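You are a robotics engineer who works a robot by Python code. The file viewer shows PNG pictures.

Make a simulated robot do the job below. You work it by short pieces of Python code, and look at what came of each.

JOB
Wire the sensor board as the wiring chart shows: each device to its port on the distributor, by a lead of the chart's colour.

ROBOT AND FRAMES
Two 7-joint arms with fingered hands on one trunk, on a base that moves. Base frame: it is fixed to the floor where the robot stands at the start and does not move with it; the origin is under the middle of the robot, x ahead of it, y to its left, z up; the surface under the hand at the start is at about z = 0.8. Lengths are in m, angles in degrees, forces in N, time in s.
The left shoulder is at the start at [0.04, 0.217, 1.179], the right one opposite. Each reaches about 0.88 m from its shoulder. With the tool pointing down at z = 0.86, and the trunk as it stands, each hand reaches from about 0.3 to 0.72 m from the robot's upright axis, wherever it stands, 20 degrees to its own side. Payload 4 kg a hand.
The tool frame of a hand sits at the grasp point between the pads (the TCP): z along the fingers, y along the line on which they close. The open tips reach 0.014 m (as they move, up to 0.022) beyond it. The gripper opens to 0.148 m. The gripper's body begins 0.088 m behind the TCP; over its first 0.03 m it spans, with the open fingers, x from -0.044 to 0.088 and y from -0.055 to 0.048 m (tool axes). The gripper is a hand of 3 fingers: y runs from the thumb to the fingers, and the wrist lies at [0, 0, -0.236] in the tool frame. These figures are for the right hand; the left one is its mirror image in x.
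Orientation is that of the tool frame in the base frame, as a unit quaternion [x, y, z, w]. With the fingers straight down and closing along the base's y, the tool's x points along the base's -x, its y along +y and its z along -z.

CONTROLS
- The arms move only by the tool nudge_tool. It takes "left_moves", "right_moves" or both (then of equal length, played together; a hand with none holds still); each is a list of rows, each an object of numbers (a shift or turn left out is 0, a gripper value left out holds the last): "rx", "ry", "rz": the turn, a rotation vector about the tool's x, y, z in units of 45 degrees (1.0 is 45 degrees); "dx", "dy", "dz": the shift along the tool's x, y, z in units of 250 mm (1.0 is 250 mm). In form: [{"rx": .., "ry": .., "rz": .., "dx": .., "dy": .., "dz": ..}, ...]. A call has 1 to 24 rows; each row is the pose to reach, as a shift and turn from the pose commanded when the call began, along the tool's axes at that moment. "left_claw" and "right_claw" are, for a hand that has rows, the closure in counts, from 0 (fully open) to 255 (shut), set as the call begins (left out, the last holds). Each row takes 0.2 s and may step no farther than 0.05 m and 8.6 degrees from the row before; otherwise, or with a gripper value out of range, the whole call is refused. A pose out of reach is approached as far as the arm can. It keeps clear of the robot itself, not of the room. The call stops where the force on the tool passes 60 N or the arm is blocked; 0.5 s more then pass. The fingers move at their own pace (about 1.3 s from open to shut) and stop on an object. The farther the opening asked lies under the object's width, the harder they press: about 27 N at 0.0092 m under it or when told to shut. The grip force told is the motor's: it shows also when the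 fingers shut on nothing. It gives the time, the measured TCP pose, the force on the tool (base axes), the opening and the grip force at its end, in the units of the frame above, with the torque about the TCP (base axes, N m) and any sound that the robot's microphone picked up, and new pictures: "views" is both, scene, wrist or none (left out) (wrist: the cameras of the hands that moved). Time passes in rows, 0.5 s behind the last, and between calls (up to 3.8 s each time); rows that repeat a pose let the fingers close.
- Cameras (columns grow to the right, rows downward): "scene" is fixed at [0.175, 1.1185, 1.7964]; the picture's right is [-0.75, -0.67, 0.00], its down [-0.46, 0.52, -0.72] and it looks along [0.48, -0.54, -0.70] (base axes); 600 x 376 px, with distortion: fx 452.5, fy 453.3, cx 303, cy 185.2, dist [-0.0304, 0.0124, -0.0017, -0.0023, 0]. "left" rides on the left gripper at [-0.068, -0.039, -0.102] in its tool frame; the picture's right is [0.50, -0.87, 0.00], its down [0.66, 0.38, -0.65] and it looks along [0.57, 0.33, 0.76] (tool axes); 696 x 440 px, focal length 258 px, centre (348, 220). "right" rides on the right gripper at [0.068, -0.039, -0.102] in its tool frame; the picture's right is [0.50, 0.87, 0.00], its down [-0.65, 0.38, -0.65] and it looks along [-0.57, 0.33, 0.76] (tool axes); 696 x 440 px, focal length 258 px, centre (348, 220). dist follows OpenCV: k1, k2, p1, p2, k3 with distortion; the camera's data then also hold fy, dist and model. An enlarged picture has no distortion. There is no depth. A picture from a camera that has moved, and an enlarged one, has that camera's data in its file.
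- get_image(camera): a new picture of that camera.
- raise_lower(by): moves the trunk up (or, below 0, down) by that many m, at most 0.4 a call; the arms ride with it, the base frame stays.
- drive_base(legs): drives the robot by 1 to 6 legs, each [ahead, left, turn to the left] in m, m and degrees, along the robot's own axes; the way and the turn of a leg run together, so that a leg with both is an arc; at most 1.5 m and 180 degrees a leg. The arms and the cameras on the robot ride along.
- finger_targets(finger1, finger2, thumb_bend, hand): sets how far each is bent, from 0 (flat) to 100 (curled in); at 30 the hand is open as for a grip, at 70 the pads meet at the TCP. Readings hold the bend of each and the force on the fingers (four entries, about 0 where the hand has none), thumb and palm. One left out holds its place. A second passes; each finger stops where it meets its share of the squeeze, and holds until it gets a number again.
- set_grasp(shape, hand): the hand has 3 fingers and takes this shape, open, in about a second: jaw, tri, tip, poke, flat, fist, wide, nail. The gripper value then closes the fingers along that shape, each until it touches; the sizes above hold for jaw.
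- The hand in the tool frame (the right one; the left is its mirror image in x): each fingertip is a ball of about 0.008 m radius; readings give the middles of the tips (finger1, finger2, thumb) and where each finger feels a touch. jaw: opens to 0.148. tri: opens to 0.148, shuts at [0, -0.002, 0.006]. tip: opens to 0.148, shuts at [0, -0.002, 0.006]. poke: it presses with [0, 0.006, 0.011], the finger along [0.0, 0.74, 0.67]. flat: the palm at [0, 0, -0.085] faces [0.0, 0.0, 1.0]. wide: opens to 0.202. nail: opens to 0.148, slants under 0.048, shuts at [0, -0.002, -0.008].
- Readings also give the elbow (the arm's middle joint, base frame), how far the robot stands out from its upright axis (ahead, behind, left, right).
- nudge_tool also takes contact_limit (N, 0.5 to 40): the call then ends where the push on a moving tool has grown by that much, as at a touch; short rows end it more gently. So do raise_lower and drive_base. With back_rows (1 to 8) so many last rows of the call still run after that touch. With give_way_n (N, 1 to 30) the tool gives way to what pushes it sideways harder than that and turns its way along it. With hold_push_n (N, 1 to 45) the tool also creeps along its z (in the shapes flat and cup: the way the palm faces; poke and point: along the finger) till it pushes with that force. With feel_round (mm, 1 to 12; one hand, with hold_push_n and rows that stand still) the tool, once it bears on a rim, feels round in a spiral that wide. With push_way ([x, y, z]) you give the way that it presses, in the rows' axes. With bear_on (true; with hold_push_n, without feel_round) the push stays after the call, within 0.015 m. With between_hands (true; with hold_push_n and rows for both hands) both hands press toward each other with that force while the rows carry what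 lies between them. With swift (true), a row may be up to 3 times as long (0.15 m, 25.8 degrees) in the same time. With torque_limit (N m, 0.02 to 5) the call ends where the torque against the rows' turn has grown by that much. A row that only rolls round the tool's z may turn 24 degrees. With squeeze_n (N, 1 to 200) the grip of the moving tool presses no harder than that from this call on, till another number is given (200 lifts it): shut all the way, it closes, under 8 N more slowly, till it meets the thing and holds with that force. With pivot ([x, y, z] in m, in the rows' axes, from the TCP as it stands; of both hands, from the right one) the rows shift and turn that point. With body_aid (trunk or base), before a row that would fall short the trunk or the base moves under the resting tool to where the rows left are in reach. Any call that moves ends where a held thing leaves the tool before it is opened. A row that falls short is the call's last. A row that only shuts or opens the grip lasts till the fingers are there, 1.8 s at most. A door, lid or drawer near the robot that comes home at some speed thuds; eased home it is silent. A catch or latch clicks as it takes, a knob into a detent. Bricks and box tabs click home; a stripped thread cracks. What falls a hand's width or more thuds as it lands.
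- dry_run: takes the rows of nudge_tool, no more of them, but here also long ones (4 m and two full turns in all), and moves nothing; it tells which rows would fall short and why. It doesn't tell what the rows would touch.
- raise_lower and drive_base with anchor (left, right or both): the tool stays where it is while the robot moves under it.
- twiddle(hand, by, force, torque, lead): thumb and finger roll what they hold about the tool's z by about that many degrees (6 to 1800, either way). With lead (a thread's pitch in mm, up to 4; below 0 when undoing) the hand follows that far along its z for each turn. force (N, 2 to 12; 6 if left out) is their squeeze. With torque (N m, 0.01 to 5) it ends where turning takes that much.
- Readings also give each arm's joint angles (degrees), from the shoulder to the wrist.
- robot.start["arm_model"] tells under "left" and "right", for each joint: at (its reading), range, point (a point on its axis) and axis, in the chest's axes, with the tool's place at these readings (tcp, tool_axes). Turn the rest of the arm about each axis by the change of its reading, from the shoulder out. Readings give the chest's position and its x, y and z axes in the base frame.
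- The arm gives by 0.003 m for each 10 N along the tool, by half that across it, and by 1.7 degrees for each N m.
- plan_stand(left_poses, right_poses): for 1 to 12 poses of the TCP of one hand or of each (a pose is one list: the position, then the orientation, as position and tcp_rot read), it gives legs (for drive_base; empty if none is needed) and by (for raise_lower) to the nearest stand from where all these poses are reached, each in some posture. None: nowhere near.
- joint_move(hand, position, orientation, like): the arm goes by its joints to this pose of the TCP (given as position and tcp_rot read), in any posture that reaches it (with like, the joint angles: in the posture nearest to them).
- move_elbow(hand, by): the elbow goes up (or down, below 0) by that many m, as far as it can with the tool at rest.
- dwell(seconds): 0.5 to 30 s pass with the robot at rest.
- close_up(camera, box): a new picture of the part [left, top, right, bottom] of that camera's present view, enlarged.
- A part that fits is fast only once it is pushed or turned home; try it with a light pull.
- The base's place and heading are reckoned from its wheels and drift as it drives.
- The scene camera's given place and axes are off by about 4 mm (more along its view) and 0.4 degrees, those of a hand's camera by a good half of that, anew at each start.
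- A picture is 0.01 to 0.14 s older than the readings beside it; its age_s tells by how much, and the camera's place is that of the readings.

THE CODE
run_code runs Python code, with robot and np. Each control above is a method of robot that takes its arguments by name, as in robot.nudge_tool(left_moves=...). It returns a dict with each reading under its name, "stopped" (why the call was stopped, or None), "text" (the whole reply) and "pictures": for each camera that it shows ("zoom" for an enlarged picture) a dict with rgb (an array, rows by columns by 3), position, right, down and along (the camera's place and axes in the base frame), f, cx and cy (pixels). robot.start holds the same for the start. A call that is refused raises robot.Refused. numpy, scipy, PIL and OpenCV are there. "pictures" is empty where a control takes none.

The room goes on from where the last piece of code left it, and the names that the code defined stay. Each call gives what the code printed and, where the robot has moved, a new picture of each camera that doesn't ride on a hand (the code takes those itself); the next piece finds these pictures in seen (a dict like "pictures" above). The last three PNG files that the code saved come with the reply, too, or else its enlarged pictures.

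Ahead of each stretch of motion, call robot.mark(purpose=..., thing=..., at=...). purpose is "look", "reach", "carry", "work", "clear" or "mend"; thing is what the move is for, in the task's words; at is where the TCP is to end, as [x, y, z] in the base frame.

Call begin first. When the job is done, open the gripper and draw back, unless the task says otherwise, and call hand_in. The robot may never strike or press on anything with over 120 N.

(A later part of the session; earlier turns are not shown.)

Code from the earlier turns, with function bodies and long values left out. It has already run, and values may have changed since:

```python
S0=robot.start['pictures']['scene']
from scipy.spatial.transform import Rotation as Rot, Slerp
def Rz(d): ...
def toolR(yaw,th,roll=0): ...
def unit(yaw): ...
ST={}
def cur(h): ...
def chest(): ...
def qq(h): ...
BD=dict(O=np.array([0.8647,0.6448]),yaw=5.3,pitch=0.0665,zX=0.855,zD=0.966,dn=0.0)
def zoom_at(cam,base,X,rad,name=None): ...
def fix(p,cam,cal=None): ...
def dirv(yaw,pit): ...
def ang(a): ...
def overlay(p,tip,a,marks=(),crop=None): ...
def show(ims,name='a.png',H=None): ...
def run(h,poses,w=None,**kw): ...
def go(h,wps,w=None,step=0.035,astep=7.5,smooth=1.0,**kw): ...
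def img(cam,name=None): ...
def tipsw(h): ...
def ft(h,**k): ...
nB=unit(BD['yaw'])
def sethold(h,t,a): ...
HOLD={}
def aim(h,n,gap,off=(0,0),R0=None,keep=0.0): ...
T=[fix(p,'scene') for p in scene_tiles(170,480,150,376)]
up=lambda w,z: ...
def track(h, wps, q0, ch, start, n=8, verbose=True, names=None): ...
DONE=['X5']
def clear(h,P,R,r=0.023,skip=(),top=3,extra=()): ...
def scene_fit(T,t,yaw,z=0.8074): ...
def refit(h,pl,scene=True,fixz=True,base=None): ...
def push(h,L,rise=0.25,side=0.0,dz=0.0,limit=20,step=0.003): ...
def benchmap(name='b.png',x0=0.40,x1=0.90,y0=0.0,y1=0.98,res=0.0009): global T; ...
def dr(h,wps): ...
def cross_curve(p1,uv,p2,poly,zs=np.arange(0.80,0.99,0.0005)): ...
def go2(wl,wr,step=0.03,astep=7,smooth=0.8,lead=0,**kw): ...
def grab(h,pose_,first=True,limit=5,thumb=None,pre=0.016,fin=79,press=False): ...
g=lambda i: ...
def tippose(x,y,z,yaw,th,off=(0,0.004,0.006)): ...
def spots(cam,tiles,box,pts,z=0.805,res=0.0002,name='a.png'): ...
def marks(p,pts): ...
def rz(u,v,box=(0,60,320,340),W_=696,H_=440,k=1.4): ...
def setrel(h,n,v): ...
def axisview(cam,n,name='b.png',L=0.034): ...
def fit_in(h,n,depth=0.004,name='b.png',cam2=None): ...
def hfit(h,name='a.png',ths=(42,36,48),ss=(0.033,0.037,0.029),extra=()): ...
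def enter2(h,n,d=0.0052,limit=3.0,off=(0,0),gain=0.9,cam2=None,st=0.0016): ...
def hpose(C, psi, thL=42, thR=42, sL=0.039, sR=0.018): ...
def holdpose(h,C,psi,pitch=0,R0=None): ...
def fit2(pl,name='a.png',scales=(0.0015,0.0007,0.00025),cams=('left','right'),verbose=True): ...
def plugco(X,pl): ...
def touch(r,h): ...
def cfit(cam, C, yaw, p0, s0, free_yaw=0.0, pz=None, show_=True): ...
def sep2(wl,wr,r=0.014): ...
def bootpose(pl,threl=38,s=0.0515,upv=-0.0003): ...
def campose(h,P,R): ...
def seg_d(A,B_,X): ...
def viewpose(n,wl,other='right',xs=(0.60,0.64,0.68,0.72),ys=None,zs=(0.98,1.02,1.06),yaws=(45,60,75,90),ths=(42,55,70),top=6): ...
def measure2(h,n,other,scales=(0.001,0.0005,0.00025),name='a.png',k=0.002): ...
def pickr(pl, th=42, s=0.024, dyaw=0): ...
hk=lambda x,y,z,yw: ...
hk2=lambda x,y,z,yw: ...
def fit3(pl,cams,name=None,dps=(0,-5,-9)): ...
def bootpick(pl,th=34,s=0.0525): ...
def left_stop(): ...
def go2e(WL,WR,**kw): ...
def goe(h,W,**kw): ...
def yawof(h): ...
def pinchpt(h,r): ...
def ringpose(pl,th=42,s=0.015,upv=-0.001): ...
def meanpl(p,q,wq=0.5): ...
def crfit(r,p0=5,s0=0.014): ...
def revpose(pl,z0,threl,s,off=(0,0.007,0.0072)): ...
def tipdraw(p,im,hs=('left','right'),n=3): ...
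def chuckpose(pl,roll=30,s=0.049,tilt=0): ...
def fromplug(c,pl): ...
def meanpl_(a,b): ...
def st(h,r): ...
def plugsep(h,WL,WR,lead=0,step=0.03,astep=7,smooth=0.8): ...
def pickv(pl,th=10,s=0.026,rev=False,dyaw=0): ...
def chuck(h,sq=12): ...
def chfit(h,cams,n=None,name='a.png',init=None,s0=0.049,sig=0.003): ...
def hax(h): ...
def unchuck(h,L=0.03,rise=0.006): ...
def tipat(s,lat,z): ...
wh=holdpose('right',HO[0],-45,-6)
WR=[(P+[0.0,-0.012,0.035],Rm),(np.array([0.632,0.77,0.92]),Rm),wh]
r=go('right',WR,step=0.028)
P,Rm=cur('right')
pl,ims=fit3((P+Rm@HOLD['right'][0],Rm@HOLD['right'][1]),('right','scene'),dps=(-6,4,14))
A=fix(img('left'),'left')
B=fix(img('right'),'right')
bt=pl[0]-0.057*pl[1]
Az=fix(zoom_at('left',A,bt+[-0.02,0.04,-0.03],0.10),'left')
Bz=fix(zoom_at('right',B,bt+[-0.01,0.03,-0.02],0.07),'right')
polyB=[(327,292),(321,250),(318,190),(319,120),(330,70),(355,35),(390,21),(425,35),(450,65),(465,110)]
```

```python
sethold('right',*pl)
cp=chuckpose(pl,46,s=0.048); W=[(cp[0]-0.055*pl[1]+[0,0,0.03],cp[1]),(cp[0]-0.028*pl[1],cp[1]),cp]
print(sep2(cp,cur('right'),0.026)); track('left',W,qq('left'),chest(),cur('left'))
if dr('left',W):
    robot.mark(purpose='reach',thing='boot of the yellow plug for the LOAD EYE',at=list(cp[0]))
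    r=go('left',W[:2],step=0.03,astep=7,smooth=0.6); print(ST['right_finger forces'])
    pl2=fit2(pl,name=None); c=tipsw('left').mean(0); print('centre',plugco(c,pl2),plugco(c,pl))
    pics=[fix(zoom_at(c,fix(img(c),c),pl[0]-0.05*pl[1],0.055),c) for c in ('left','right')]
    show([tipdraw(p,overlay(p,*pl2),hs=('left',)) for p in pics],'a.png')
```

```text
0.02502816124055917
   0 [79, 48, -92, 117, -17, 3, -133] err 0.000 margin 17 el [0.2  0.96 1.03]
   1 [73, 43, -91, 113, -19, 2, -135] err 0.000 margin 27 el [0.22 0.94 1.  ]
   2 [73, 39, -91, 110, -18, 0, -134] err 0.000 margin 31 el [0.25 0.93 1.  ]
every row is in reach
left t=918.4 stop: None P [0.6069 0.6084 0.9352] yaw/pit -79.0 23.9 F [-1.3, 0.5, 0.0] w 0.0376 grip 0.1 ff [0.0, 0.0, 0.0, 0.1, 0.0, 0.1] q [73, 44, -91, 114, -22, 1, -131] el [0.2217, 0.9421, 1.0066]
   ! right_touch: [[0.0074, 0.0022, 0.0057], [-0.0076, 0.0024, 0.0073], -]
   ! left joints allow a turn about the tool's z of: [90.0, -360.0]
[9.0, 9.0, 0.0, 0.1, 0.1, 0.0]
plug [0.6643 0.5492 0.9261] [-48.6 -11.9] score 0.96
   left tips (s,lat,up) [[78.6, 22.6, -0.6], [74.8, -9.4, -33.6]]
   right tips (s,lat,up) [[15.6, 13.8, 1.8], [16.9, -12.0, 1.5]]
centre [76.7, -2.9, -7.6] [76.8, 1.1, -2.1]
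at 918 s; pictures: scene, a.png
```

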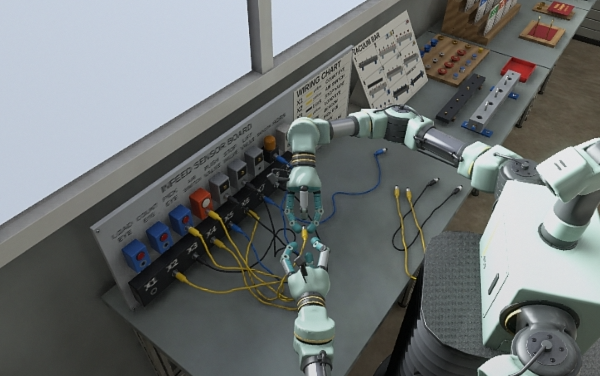

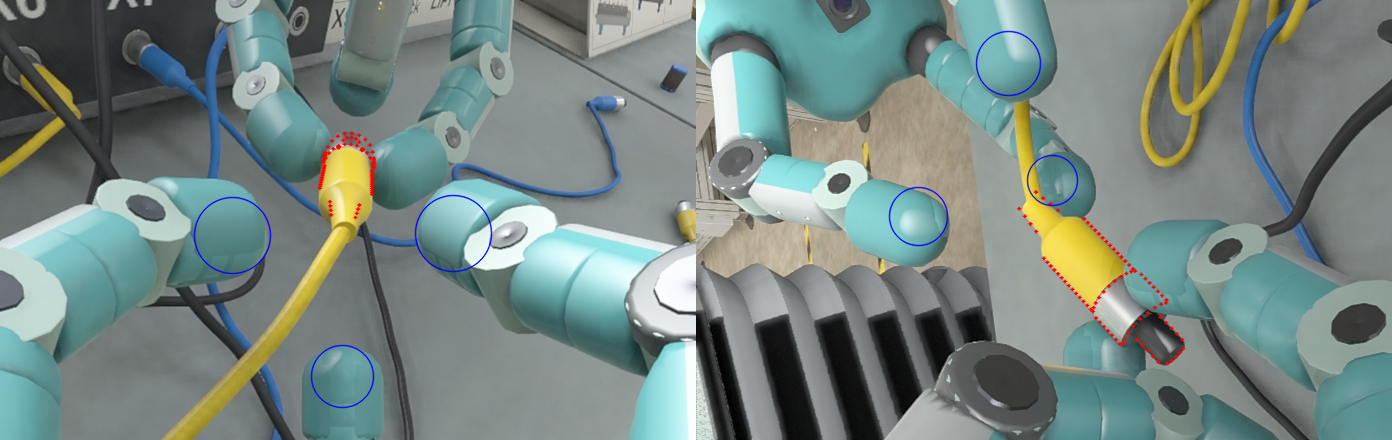

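```python
cp=chuckpose(pl2,46,s=0.049)
r=go('left',[cp],step=0.012,astep=5)
pl3=fit2(pl2,name=None); c=tipsw('left').mean(0); print('centre',plugco(c,pl3),plugco(c,pl2))
pics=[fix(zoom_at(c,fix(img(c),c),pl[0]-0.04*pl[1],0.045),c) for c in ('left','right')]
show([tipdraw(p,overlay(p,*pl3),hs=('left',)) for p in pics],'a.png')
```

```text
left t=919.7 stop: None P [0.6274 0.5905 0.9381] yaw/pit -81.3 19.6 F [0.9, 0.1, -0.2] w 0.0376 grip 0.1 ff [0.0, 0.0, 0.1, 0.0, 0.1, 0.0] q [84, 38, -100, 110, -21, 4, -127] el [0.2593, 0.9357, 1.0502]
   ! right_touch: [[0.007, 0.003, 0.0062], [-0.0076, 0.0029, 0.0072], -]
   ! left joints allow a turn about the tool's z of: [90.0, -360.0]
plug [0.6646 0.5494 0.9267] [-46.6  -8.6] score 0.99
   left tips (s,lat,up) [[49.0, 27.1, 10.1], [53.2, -4.3, -23.4]]
   right tips (s,lat,up) [[14.9, 14.0, 2.2], [17.1, -11.8, 1.8]]
centre [50.6, 1.7, 2.7] [50.8, 0.3, 0.3]
at 920 s; pictures: scene, a.png
```

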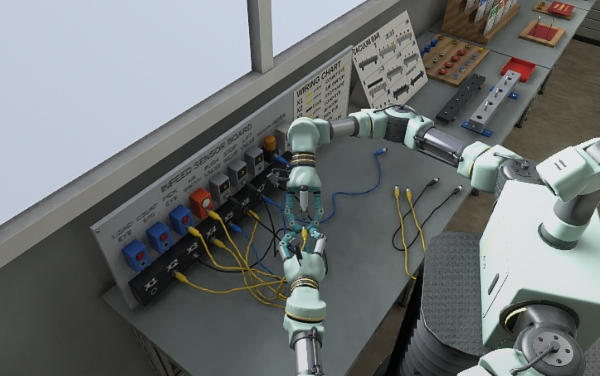

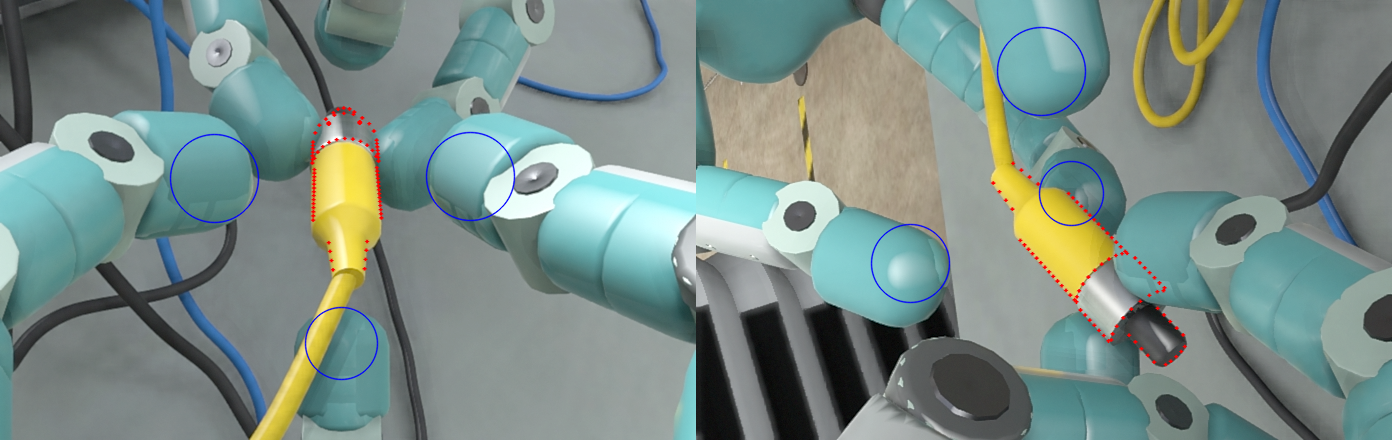

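```python
def centre3(h,pl,s=0.049,oy=0.0008):
    P,Rm=cur(h); c=tipsw(h).mean(0); d=pl[0]-s*pl[1]+oy*Rm[:,1]-c; print('shift',np.round(d*1000,1))
    if np.linalg.norm(d)>0.0012: run(h,[(P+d*0.6,Rm),(P+d,Rm)])
    print('centre',plugco(tipsw(h).mean(0),pl))
centre3('left',pl3)
ok=chuck('left'); print(ok,ST['right_finger forces'])
```

```text
shift [-0.1 -1.6 -3.4]
left t=920.5 stop: None P [0.6285 0.5889 0.9347] yaw/pit -81.3 19.6 F [-0.5, -0.2, -0.1] w 0.0376 grip 0.1 ff [0.1, 0.0, 0.0, 0.0, 0.0, 0.0] q [83, 38, -100, 110, -21, 3, -128] el [0.2632, 0.9338, 1.0442]
   ! right_touch: [[0.0073, 0.002, 0.0055], [-0.0073, 0.0019, 0.0069], -]
   ! left joints allow a turn about the tool's z of: [90.0, -360.0]
centre [48.2, 1.4, -0.4]
left ff [6.7, 6.0, 0.0, 0.0, 6.6, 0.0] grip 8.5 F [-0.5, 1.2, 0.6] tips [[-0.0093, 0.0062, 0.0046], [0.0065, 0.0038, 0.0046], [-0.0001, -0.009, 0.005]] [69.0, 70.0, 68.0] ['left_touch: [[-0.0072, 0.0036, 0.0128], [0.0016, 0.0019, 0.0064], [-0.0007, -0.0037, 0.007]]', 'right_touch: [[0.0074, 0.003, 0.0065], [-0.0076, 0.0027, 0.007], -]'] None
True [9.0, 9.3, 0.1, 0.0, 0.0, 0.0]
at 923 s; pictures: scene
```

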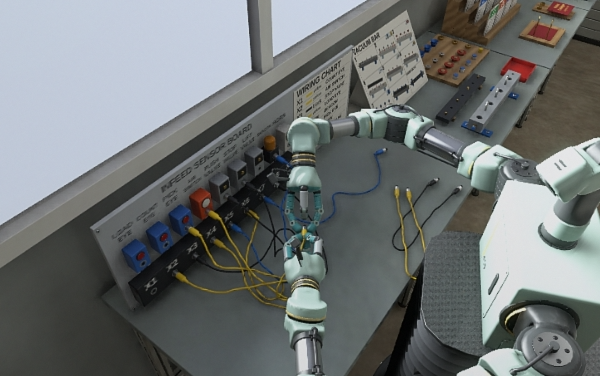

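```python
r=ft('right',finger1=61,finger2=61); st('left',r)
pl=chfit('left',('left','right','scene'))
```

```text
right t=923.7 P [0.6575 0.5572 0.9385] F [-0.4, -0.2, -0.2] ff [0.0, 0.0, 0.1, 0.0, 0.0, 0.0] grip 0.1 tips [[0.0222, 0.0123, 0.005], [-0.0219, 0.0128, 0.007], [0.0003, 0.0264, -0.0328]] [61.0, 61.0, 98.0] z [0.9252 0.9245 0.937 ] ['left_touch: [[-0.0073, 0.0026, 0.0124], [0.0029, 0.0021, 0.0098], [-0.002, -0.0039, 0.0066]]']
left ff [6.2, 7.2, 0.1, 0.0, 6.3, 0.0] grip 8.0 F [0.1, 0.3, -0.2] tips [[-0.0093, 0.0045, 0.0065], [0.0073, 0.0028, 0.0061], [-0.0001, -0.009, 0.005]] [69.0, 70.0, 69.0] ['left_touch: [[-0.0073, 0.0026, 0.0124], [0.0029, 0.0021, 0.0098], [-0.002, -0.0039, 0.0066]]'] None

plug [0.6623 0.5451 0.9249] [-52.6  -8.6] scores [1.16 1.16 1.16 1.16] C at [50.3, 0.2, 2.0] tilt in tool [ 0.4 -5. ]
at 924 s; pictures: scene, a.png
```

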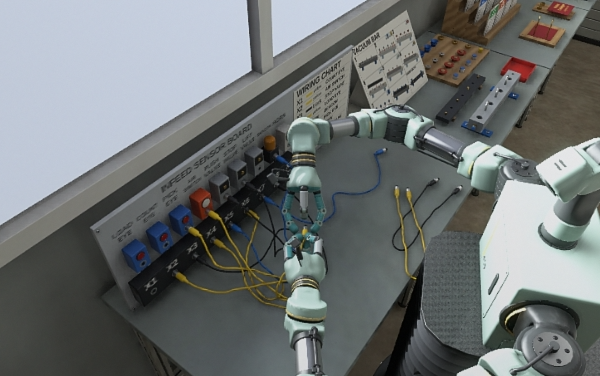

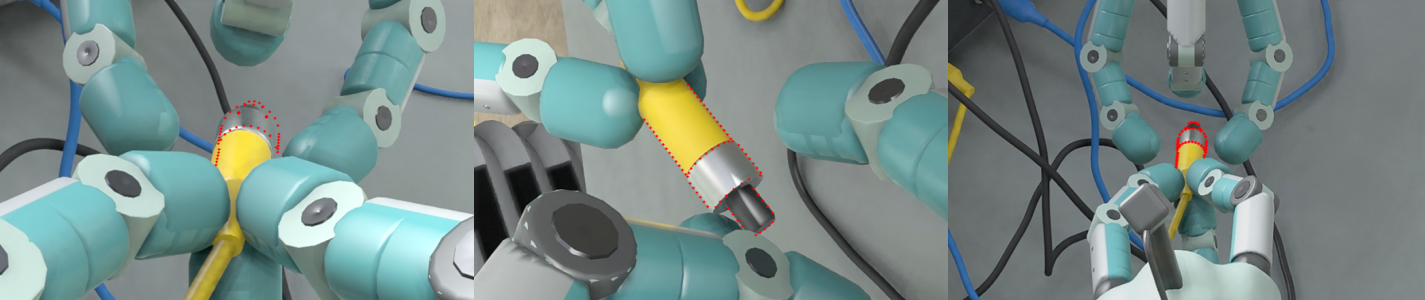

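```python
benchmap('b.png',0.36,0.90,-0.10,0.55,0.0006)
Yd1,i1=scene_fit(T,(0.6255,0.146),-56); Yd2,i2=scene_fit(T,(0.595,0.13),-52); M1,i3=scene_fit(T,(0.543,0.025),-97); M2,i4=scene_fit(T,(0.47,0.005),-93)
show([i1,i2,i3,i4],'a.png')
```

```text
[0.6226 0.1501 0.8074] -56.5 0.57
[0.5899 0.1352 0.8074] -53.6 0.53
[0.5389 0.0309 0.8074] -102.1 0.5
[0.4675 0.0121 0.8074] -95.1 0.5
at 924 s; pictures: b.png, a.png
```

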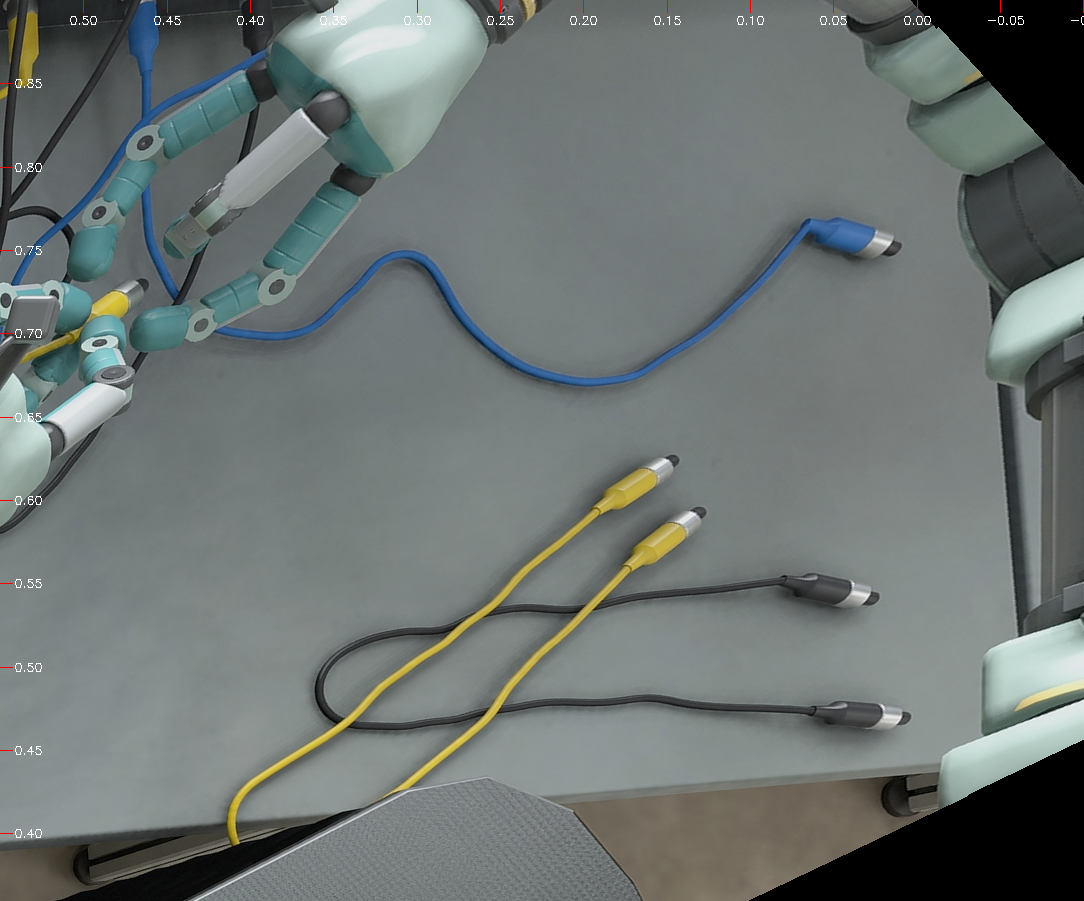

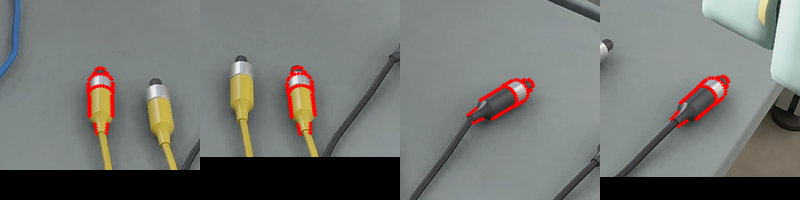

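```python
R0=toolR(BD['yaw'],90)@Rz(-10)
wl=aim('left','D1',0.014,R0=R0); print(wl[0],ang(wl[1][:,2]),clear('left',*aim('left','D1',-0.01,R0=R0),r=0.01))
wl0=(wl[0]-0.045*nB+[0,-0.005,0.005],wl[1]); P,Rm=cur('left'); sl=Slerp([0,1],Rot.from_matrix([Rm,wl[1]]))
WL=[(P-0.02*pl[1]+[0,0,0.01],Rm),(np.array([0.655,0.76,0.985]),sl(0.55).as_matrix()),wl0,wl]
gp=pickv(Yd1,24,s=0.022,rev=True); P,Rm=cur('right')
WR=[(P+0.03*pl[1]+[0,0,0.012],Rm),(np.array([0.63,0.30,0.92]),toolR(126,33)),up(gp,0.04)]
print(plugsep('left',WL,WR,-1)); track('left',WL,qq('left'),chest(),cur('left')); dr('left',WL); dr('right',WR); go2(WL,WR,lead=-1,test=True)
```

```text
[0.7611 0.8945 0.9713] (np.float64(4.41238051190892), np.float64(-5.027891141714342)) ['th0-dev1 26', 'f20-dev1 28', 'f10-dev1 28']
[8, 33, 76, 128, 185, 240, 287, 337, 390, 442, 494, 547, 597, 642, 666, 671]
   0 [84, 41, -99, 110, -22, 7, -128] err 0.000 margin 34 el [0.24 0.94 1.05]
   1 [68, 50, -78, 109, -4, -12, -111] err 0.000 margin 34 el [0.18 0.96 1.  ]
   2 [66, 44, -69, 96, 13, -31, -94] err 0.000 margin 36 el [0.21 0.94 0.98]
   3 [68, 37, -71, 84, 12, -25, -96] err 0.000 margin 50 el [0.25 0.92 0.98]
every row is in reach
every row is in reach
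rows 16 hands apart 0.038 [('th0-dev1', 49), ('f20-dev1', 52), ('f22-bench', 85), ('f10-dev1', 93)] [('wrist2-dev8', 35), ('wrist2-dev9', 36), ('f11-bench', 56), ('f21-bench', 56)]
at 924 s; pictures: scene
```

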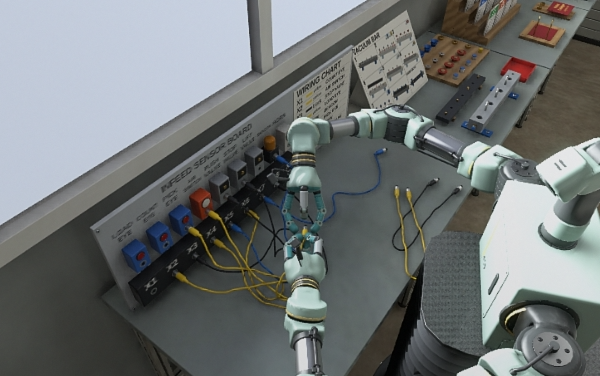

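```python
robot.mark(purpose='carry',thing='yellow plug to the LOAD EYE',at=list(wl[0]))
r=go2(WL,WR,lead=-1); st('left',r)
pl=chfit('left',('left','scene'),n='D1',init=hax('left'),s0=0.050)
```

```text
rows 16 hands apart 0.038 [('th0-dev1', 49), ('f20-dev1', 52), ('f22-bench', 85), ('f10-dev1', 93)] [('wrist2-dev8', 35), ('wrist2-dev9', 36), ('f11-bench', 56), ('f21-bench', 56)]
left t=928.3 stop: None P [0.761  0.8954 0.9723] yaw/pit 13.4 39.0 F [0.5, -0.1, -0.5] w 0.0034 grip 8.8 ff [7.0, 7.1, 0.0, 0.1, 9.0, 0.0] q [69, 38, -71, 85, 13, -26, -97] el [0.2484, 0.9257, 0.9834]
right t=928.3 stop: None P [0.6082 0.1723 0.8569] yaw/pit 123.5 -20.8 F [-0.1, -0.1, -0.3] w 0.0318 grip 0.0 ff [0.0, 0.0, 0.1, 0.0, 0.0, 0.0] q [79, 95, -83, 116, -96, 96, -107] el [0.4511, -0.0981, 1.089]
   ! left_touch: [[-0.0073, 0.0043, 0.0107], [0.0019, 0.0031, 0.0094], [-0.001, -0.0039, 0.0079]]
   ! left joints allow a turn about the tool's z of: [170.0, -310.0]
   ! right joints allow a turn about the tool's z of: [280.0, -60.0]
left ff [7.0, 7.1, 0.0, 0.1, 9.0, 0.0] grip 8.8 F [0.5, -0.1, -0.5] tips [[-0.0086, 0.0055, 0.0058], [0.0073, 0.0028, 0.0061], [0.0004, -0.0079, 0.0056]] [69.0, 70.0, 69.0] ['left_touch: [[-0.0073, 0.0043, 0.0107], [0.0019, 0.0031, 0.0094], [-0.001, -0.0039, 0.0079]]'] None
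left shift [-0.2 -0.7  0. ] scene shift [-0.  0. -0.] 
plug [0.8157 0.8984 0.972 ] [2.4 3. ] scores [0.82 0.82 0.82 0.82] C at [48.9, -0.2, 2.2] tilt in tool [ 3.5 -7.8]
   rel [-15.4   0.2   1.8  -2.4   3. ]
at 928 s; pictures: scene, a.png
```

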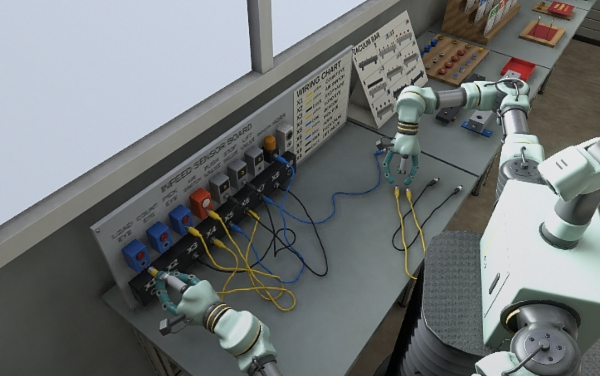

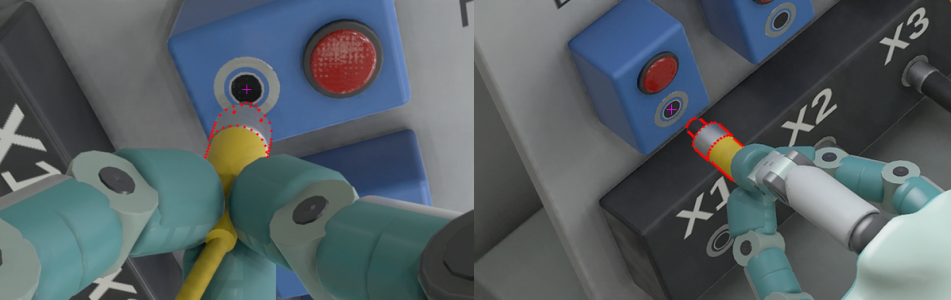

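```python
CAM2='scene'
robot.mark(purpose='work',thing='yellow plug into the LOAD EYE',at=list(aim('left','D1',-0.010)[0]))
r=go('left',[aim('left','D1',0.004,keep=0.7)],step=0.007,astep=4)
pl=chfit('left',('left','scene'),n='D1',init=hax('left'),s0=0.049)
```

```text
left t=929.5 stop: None P [0.7726 0.8937 0.973 ] yaw/pit 14.9 36.5 F [0.0, -0.2, 0.1] w 0.0034 grip 8.3 ff [6.9, 7.1, 0.0, 0.1, 8.8, 0.1] q [72, 36, -73, 83, 19, -30, -98] el [0.2639, 0.9215, 0.9945]
   ! left_touch: [[-0.007, 0.005, 0.0116], [0.0027, 0.0027, 0.0096], [-0.0017, -0.004, 0.0072]]
   ! left joints allow a turn about the tool's z of: [170.0, -290.0]
ring not found 0.32 [ 0.0009 -0.0101 -0.0053]
left shift [0. 0. 0.] scene shift [-0.  0. -0.] 
plug [0.8268 0.8997 0.9702] [ 5.4 -0.3] scores [0.81 0.81 0.81 0.81] C at [48.8, -0.5, 1.5] tilt in tool [ 2.2 -7.2]
   rel [-4.2  0.6  0.   0.5 -0.3]
at 929 s; pictures: scene, a.png
```

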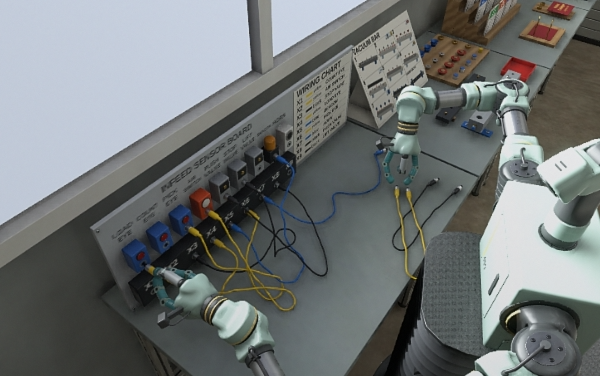

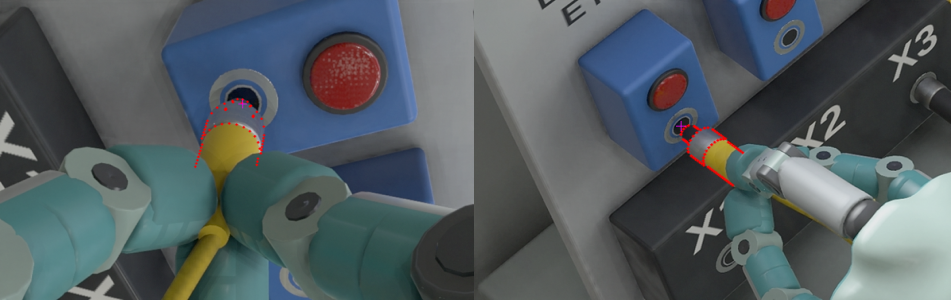

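```python
r=enter2('left','D1',d=0.0045,limit=3.5,st=0.0022); st('left',r)
t,a=fit_in('left','D1')
```

```text
left t=931.6 stop: stopped in row 5 (left hand): the force on the tool changed by as much as was asked; the commanded pose now lies on the row's line, as far along as the tool got P [0.7796 0.8941 0.9718] yaw/pit 14.9 36.5 F [-0.6, 0.8, -0.4] w 0.0034 grip 11.9 ff [10.7, 9.7, 0.1, 0.0, 11.4, 0.0] q [72, 35, -73, 81, 19, -30, -99] el [0.2675, 0.919, 1.0007]
   ! left_touch: [[-0.0072, 0.0045, 0.0121], [0.0028, 0.0027, 0.0098], [-0.0011, -0.0043, 0.007]]
   ! left joints allow a turn about the tool's z of: [170.0, -290.0]
   ! stopped in row 5 (left hand): the force on the tool changed by as much as was asked; the commanded pose now lies on the row's line, as far along as the tool got
   rel [ 2.8  0.4 -1.2  0.5 -0.3] F [-0.5  0.8 -0.4] [[-0.0086, 0.0055, 0.0058], [0.0069, 0.0036, 0.0049]]
left ff [10.7, 9.7, 0.1, 0.0, 11.4, 0.0] grip 11.9 F [-0.6, 0.8, -0.4] tips [[-0.0086, 0.0055, 0.0058], [0.0069, 0.0036, 0.0049], [0.0004, -0.0079, 0.0056]] [69.0, 70.0, 69.0] ['left_touch: [[-0.0072, 0.0045, 0.0121], [0.0028, 0.0027, 0.0098], [-0.0011, -0.0043, 0.007]]'] stopped in row 5 (left hand): the force on the tool changed by as much as was asked; the commanded pose now lies on the row's line, as far along as the tool got
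D1 nose [ 2.  -0.1  0.3] yaw,pitch [-1.4 -2.9] boot [-47.9   1.1   2.8] score 0.75
at 932 s; pictures: scene, a.png, b.png
```

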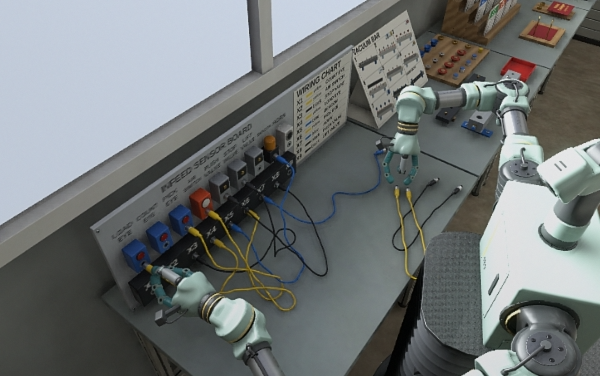

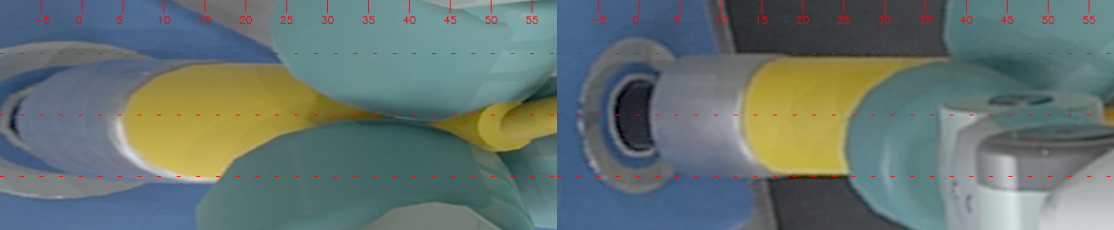

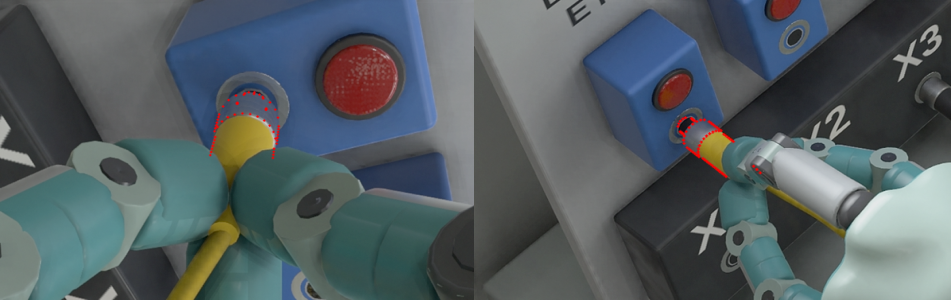

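```python
r=push('left',0.020,rise=0.0,side=0.0,dz=0.0005,limit=18); st('left',r)
show([axisview('left','D1',None),axisview('scene','D1',None)],'a.png',H=230)
```

```text
left t=933.6 stop: stopped in row 7 (left hand): the force on the tool changed by as much as was asked; the commanded pose now lies on the row's line, as far along as the tool got P [0.788  0.8939 0.972 ] yaw/pit 14.9 36.5 F [-5.1, -0.2, -0.7] w 0.0044 grip 11.7 ff [11.4, 13.8, 0.1, 0.0, 13.6, 0.0] q [73, 34, -74, 79, 19, -28, -99] el [0.2776, 0.9147, 0.9993]
   ! left_touch: [[-0.0076, 0.0042, 0.0117], [0.0046, 0.0019, 0.012], [-0.0005, -0.0039, 0.0092]]
   ! left joints allow a turn about the tool's z of: [170.0, -300.0]
   ! heard: snap
   ! stopped in row 7 (left hand): the force on the tool changed by as much as was asked; the commanded pose now lies on the row's line, as far along as the tool got
   F(n,t,z) [-5.1  0.2 -0.7] [[-0.0086, 0.0055, 0.0058], [0.0057, 0.0045, 0.0053]]
left ff [11.4, 13.8, 0.1, 0.0, 13.6, 0.0] grip 11.7 F [-5.1, -0.2, -0.7] tips [[-0.0086, 0.0055, 0.0058], [0.0057, 0.0045, 0.0053], [-0.0001, -0.0073, 0.0038]] [69.0, 70.0, 69.0] ['left_touch: [[-0.0076, 0.0042, 0.0117], [0.0046, 0.0019, 0.012], [-0.0005, -0.0039, 0.0092]]'] stopped in row 7 (left hand): the force on the tool changed by as much as was asked; the commanded pose now lies on the row's line, as far along as the tool got
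at 934 s; pictures: scene, a.png
```

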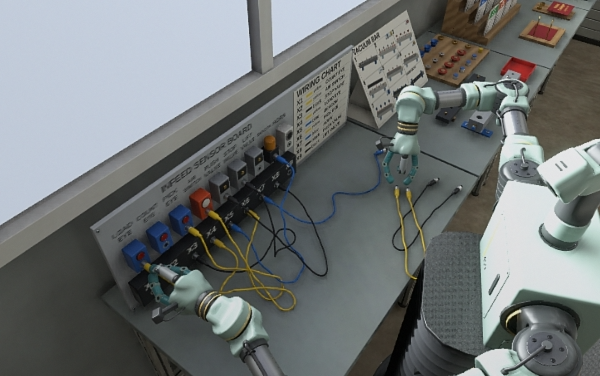

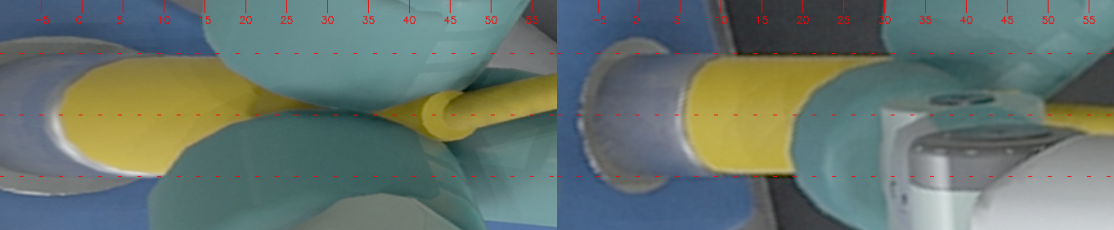

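```python
DONE.append('D1')
robot.mark(purpose='clear',thing='yellow plug in the LOAD EYE',at=list(cur('left')[0]-0.03*nB))
r=unchuck('left',0.03,0.010)
pl,ims=fit3(Yd1,('right','scene'),dps=(0,-3))
A=fix(img('left'),'left'); show(ims,'a.png',H=300); show([g(A['rgb']),axisview('scene','D1',None)],'b.png',H=300)
```

```text
left ff [0.0, 0.0, 0.0, 0.1, 0.0, 0.0] grip 0.0 F [-0.3, -0.6, -0.2] tips [[-0.0228, 0.0141, 0.0051], [0.0241, 0.0131, 0.0062], [-0.0009, -0.0267, 0.0058]] [60.0, 60.0, 60.0] [] None
plug [0.623  0.1467 0.7998] [-57.8  -3.8] score 0.93 z at s=10,36,51 [0.5 2.2 3.2]
at 935 s; pictures: scene, a.png, b.png
```

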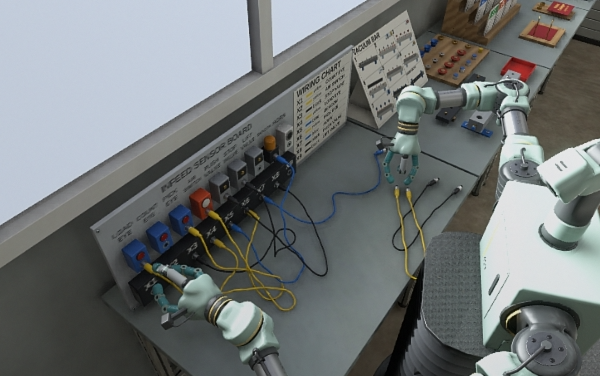

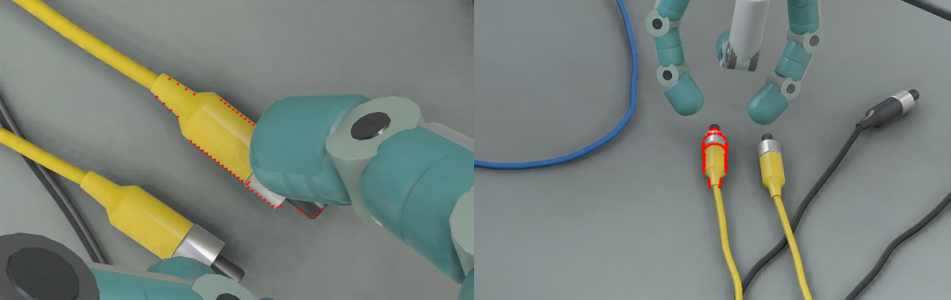

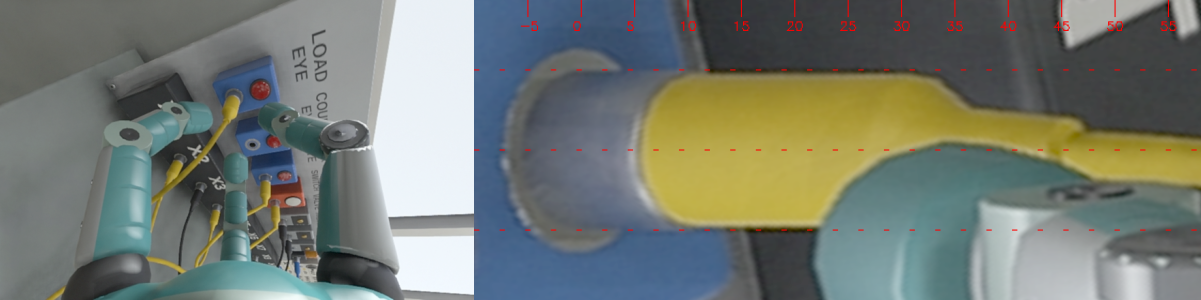

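```python
Y1,i1=refit('right',Yd1,scene=False); Y2,i2=refit('right',Yd2,scene=False)
print(plugco(Y2[0]-0.022*Y2[1],Y1))
Sz=fix(zoom_at('scene',fix(S0,'scene'),Yd1[0]-0.02*Yd1[1]+[0,0,0.02],0.05),'scene')
show([i1[0],tipdraw(Sz,overlay(Sz,*Y1),hs=('right',),n=2)],'a.png',H=380)
```

```text
plug [0.6257 0.1485 0.8074] yaw -56.5 score 0.51 moved [ 3.1 -1.5  0. ]
plug [0.5892 0.1414 0.8074] yaw -48.8 score 0.44 moved [-0.7  6.2  0. ]
[36.0, -37.3, 0.0]
at 935 s; pictures: a.png
```

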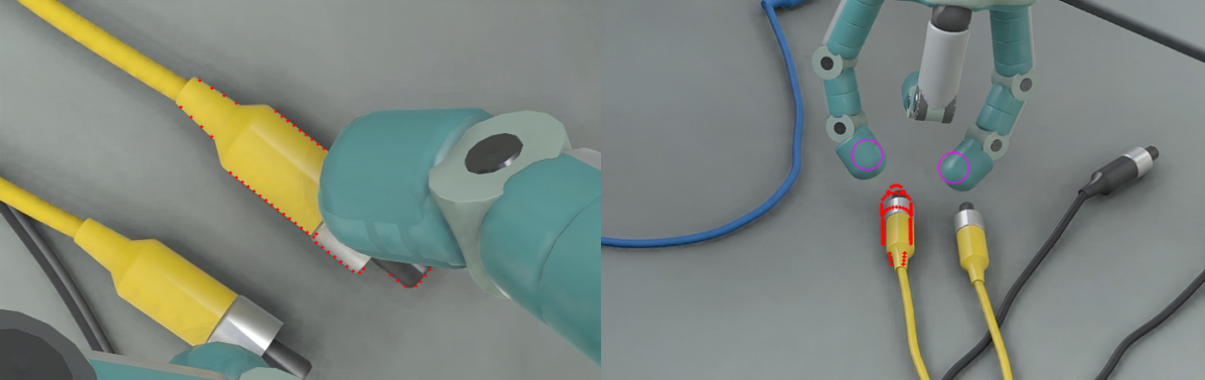

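```python
gp=pickv(Y1,24,s=0.022,rev=True); gp=(gp[0]+0.0007*unit(-56.5+90),gp[1])
robot.mark(purpose='reach',thing='first plug of the last yellow lead',at=list(gp[0]))
ft('right',finger1=62.7,finger2=62.7)
r=go('right',[up(gp,0.008)],step=0.012)
ok=grab('right',gp,first=False,fin=79,limit=4); print(ok)
Yp,i1=refit('right',Y1,scene=False); print([plugco(X,Yp) for X in tipsw('right')[:2]]); show(i1,'a.png',H=330)
```

```text
right t=935.8 P [0.6084 0.1722 0.857 ] F [-1.0, 0.4, -0.5] ff [0.0, 0.1, 0.1, 0.0, 0.0, 0.0] grip 0.1 tips [[0.019, 0.01, 0.0057], [-0.0199, 0.0104, 0.006], [0.0002, 0.0277, -0.0339]] [62.0, 62.0, 98.0] z [0.8478 0.8472 0.8766] []
right t=937.2 stop: None P [0.6123 0.1706 0.8234] yaw/pit 123.4 -21.0 F [0.5, 0.4, 0.1] w 0.0308 grip 0.1 ff [0.0, 0.1, 0.0, 0.0, 0.1, 0.1] q [76, 94, -86, 114, -96, 90, -107] el [0.4554, -0.0931, 1.0881]
   ! right joints allow a turn about the tool's z of: [280.0, -60.0]
right t=938.7 stop: stopped in row 4 (right hand): the force on the tool changed by as much as was asked; the commanded pose now lies on the row's line, as far along as the tool got P [0.6129 0.172  0.8208] yaw/pit 123.6 -20.8 F [0.6, 0.6, 1.1] w 0.0305 grip 1.1 ff [1.0, 0.7, 0.0, 0.0, 0.0, 0.0] q [76, 94, -86, 114, -96, 90, -107] el [0.4581, -0.0933, 1.0856]
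   ! right_touch: [[0.0167, 0.0159, 0.0152], [-0.0183, 0.0176, 0.0141], -]
   ! right joints allow a turn about the tool's z of: [270.0, -60.0]
   ! stopped in row 4 (right hand): the force on the tool changed by as much as was asked; the commanded pose now lies on the row's line, as far along as the tool got
   err [1.4 0.7 3.7] [[0.0186, 0.0122, 0.0065], [-0.0211, 0.0129, 0.0068], [0.0002, 0.0277, -0.0339]] [0.8098 0.8094 0.8404]
right t=939.6 stop: stopped in row 1 (right hand): the held thing left the tool; the commanded pose is now the measured one P [0.6129 0.1716 0.821 ] yaw/pit 123.6 -20.8 F [-0.3, 0.4, 0.1] w 0.0319 grip 0.3 ff [0.2, 0.0, 0.0, 0.1, 0.0, 0.1] q [76, 94, -86, 114, -96, 90, -107] el [0.4581, -0.0933, 1.0856]
   ! right joints allow a turn about the tool's z of: [270.0, -60.0]
   ! stopped in row 1 (right hand): the held thing left the tool; the commanded pose is now the measured one
right t=940.9 P [0.6099 0.1706 0.8209] F [-1.3, -1.0, 3.2] ff [12.0, 9.5, 0.1, 0.0, 0.1, 0.1] grip 10.8 tips [[0.016, 0.0037, 0.0106], [-0.0073, 0.0035, 0.0058], [0.0002, 0.0277, -0.0339]] [63.0, 70.0, 97.0] z [0.8097 0.8142 0.8405] ['right_touch: [[0.0128, 0.0047, 0.0131], [-0.0019, 0.0042, 0.0084], -]']
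UNEVEN
False
plug [0.6302 0.1596 0.8074] yaw -42.2 score 0.52 moved [ 4.5 11.   0. ]
[[19.5, 10.2, 2.3], [23.4, -12.8, 6.8]]
at 941 s; pictures: scene, a.png
```

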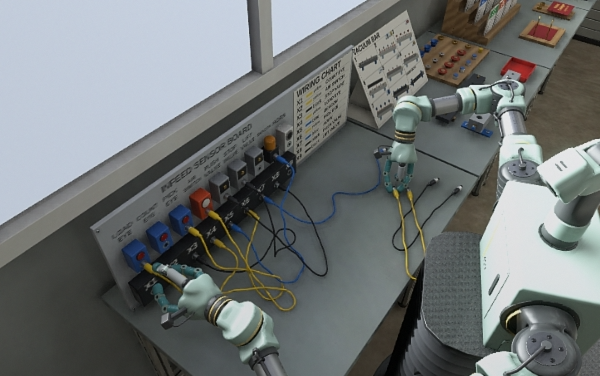

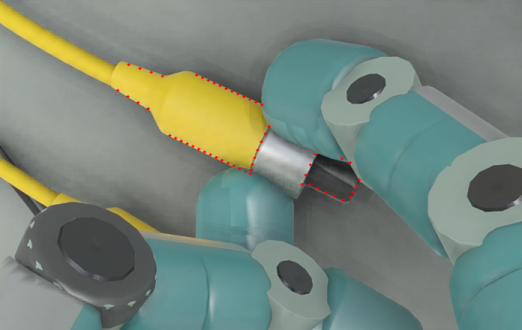

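```python
P,Rm=cur('right'); r=goe('right',[(P+[0,0,0.012],Rm)],step=0.006); st('right',r)
C=tipsw('right')[:2].mean(0)
pl,im,_=cfit('right',pinchpt('right',r),-52,0,0.021); show([im],'a.png',H=330)
```

```text
right t=942.0 stop: None P [0.6114 0.171  0.8316] yaw/pit 123.6 -20.8 F [-0.8, -0.5, -0.3] w 0.0376 grip 7.6 ff [7.9, 8.1, 0.0, 0.1, 0.1, 0.0] q [76, 94, -84, 115, -96, 92, -107] el [0.4529, -0.0953, 1.0884]
   ! right_touch: [[0.0135, 0.0055, 0.0103], [-0.0002, 0.0062, 0.0069], -]
   ! right joints allow a turn about the tool's z of: [280.0, -60.0]
right ff [7.9, 8.1, 0.0, 0.1, 0.1, 0.0] grip 7.6 F [-0.8, -0.5, -0.3] tips [[0.0193, 0.0037, 0.0108], [-0.0051, 0.0065, 0.0053], [0.0002, 0.0277, -0.0339]] [62.0, 70.0, 97.0] ['right_touch: [[0.0135, 0.0055, 0.0103], [-0.0002, 0.0062, 0.0069], -]'] None
right plug [0.6288 0.161  0.814 ] [-51.4 -19.6] score 0.31 C at [16.9, -0.9, 0.7]
at 942 s; pictures: scene, a.png
```

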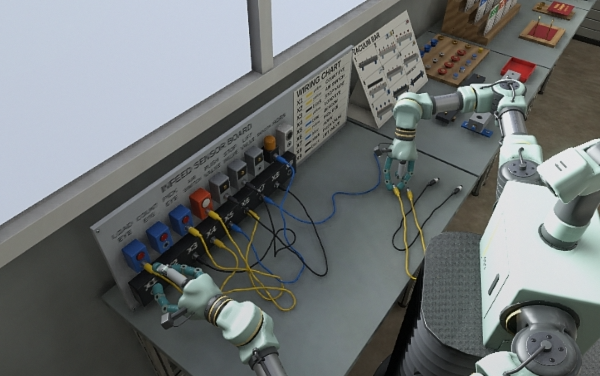

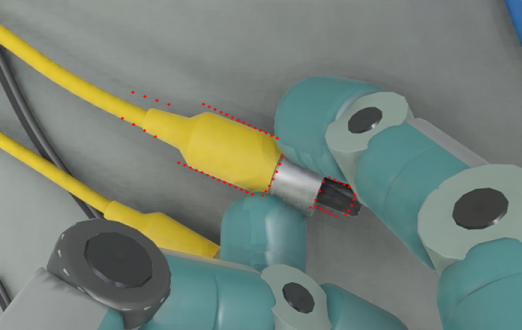

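```python
best=None
for yw in (-38,-42,-46):
    o=cfit('right',pinchpt('right',r),yw,0,0.022)
pl,im,_=cfit('right',pinchpt('right',r),-42,0,0.022); sethold('right',*pl); show([im],'a.png',H=300)
HO=(np.array([0.675,0.50,0.93]),dirv(-30,-6)); cp=chuckpose(HO,-30); wait=(cp[0]-0.06*HO[1]+[0,0,0.02],cp[1])
wh=holdpose('right',HO[0],-30,-6); P,Rm=cur('right'); PL,RL=cur('left')
WR=[(P+[-0.005,0.015,0.05],Rm),(np.array([0.63,0.36,0.93]),Slerp([0,1],Rot.from_matrix([Rm,wh[1]]))(0.5).as_matrix()),wh]
WL=[(PL-0.035*nB+[0,0,0.025],RL),(np.array([0.63,0.72,1.0]),Slerp([0,1],Rot.from_matrix([RL,wait[1]]))(0.6).as_matrix()),wait]
print(clear('right',*wh)); dr('right',WR); dr('left',WL); track('left',WL+[cp],qq('left'),chest(),cur('left'))
go2(WL,WR,test=True,step=0.026)
```

```text
right plug [0.6343 0.162  0.8195] [-38.2   0. ] score 0.40 C at [19.2, -1.5, 0.9]
right plug [0.6328 0.1607 0.819 ] [-41.9  -2.1] score 0.36 C at [18.9, -0.8, 0.6]
right plug [0.6313 0.1604 0.8171] [-45.5  -8.3] score 0.34 C at [18.2, -0.8, 0.6]
right plug [0.6327 0.1607 0.8189] [-41.9  -2.3] score 0.35 C at [18.8, -0.8, 0.7]
['palm-plugD8 100', 'f12-plugD6 101', 'f12-plugD8 110']
every row is in reach
every row is in reach
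   0 [74, 43, -73, 95, 24, -37, -96] err 0.000 margin 49 el [0.23 0.94 1.01]
   1 [68, 49, -72, 123, 29, -38, -88] err 0.000 margin 21 el [0.19 0.95 1.  ]
   2 [56, 36, -71, 135, 21, -47, -82] err 0.000 margin 9 el [0.23 0.9  0.92]
   3 [55, 27, -73, 124, 18, -43, -85] err 0.000 margin 10 el [0.27 0.87 0.9 ]
rows 17 hands apart 0.060 [('f10-plugD1', 25), ('f20-plugD1', 26), ('th0-plugD1', 88), ('f20-plugD3', 99)] [('f11-bench', 45), ('f21-bench', 45), ('palm-plugD8', 100), ('f12-plugD6', 101)]
at 942 s; pictures: scene, a.png
```

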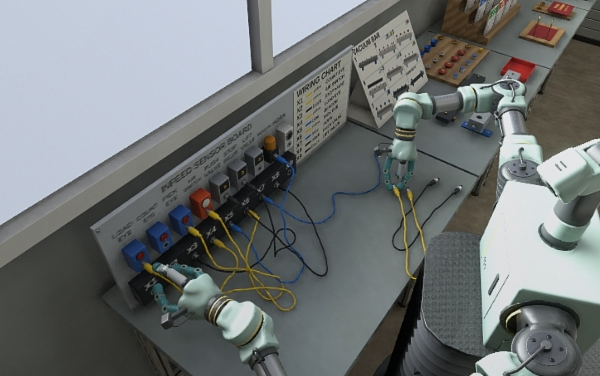

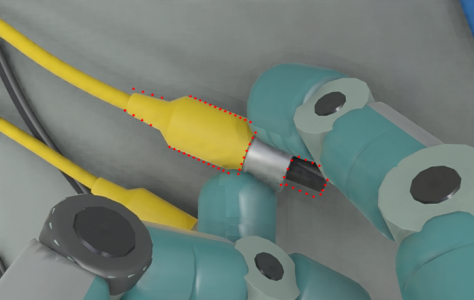

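```python
robot.mark(purpose='carry',thing='yellow plug to the left hand',at=list(wh[0]))
r=go2(WL,WR,step=0.026); st('right',r)
P,Rm=cur('right'); pl,ims=fit3((P+Rm@HOLD['right'][0],Rm@HOLD['right'][1]),('left','right','scene'),dps=(-6,2,10))
A=fix(img('left'),'left'); B=fix(img('right'),'right'); show(ims,'b.png',H=280); show([g(A['rgb']),g(B['rgb'])],'a.png')
```

```text
rows 17 hands apart 0.060 [('f10-plugD1', 25), ('f20-plugD1', 26), ('th0-plugD1', 88), ('f20-plugD3', 99)] [('f11-bench', 45), ('f21-bench', 45), ('palm-plugD8', 100), ('f12-plugD6', 101)]
left t=946.7 stop: None P [0.5749 0.5557 0.9626] yaw/pit -5.4 32.3 F [-0.4, -0.3, 0.9] w 0.0393 grip 0.1 ff [0.0, 0.0, 0.0, 0.0, 0.0, 0.0] q [57, 36, -73, 136, 21, -49, -80] el [0.2335, 0.9055, 0.9223]
right t=946.7 stop: None P [0.652  0.5043 0.9444] yaw/pit 135.8 -17.5 F [0.4, -0.4, 0.1] w 0.0377 grip 7.9 ff [8.0, 8.3, 0.0, 0.0, 0.0, 0.1] q [89, 41, -75, 92, -102, 108, -89] el [0.6451, 0.1698, 1.0893]
   ! right_touch: [[0.014, 0.0064, 0.0115], [0.0, 0.0068, 0.0075], -]
   ! left joints allow a turn about the tool's z of: [180.0, -220.0]
   ! right joints allow a turn about the tool's z of: [290.0, -80.0]
right ff [8.0, 8.3, 0.0, 0.0, 0.0, 0.1] grip 7.9 F [0.4, -0.4, 0.1] tips [[0.0193, 0.0037, 0.0108], [-0.0039, 0.0067, 0.0054], [0.0002, 0.0277, -0.0339]] [62.0, 70.0, 98.0] ['right_touch: [[0.014, 0.0064, 0.0115], [0.0, 0.0068, 0.0075], -]'] None
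plug [0.6729 0.4986 0.9269] [-28.6  -6.4] score 1.27 z at s=10,36,51 [128.  130.9 132.6]
at 947 s; pictures: scene, b.png, a.png
```

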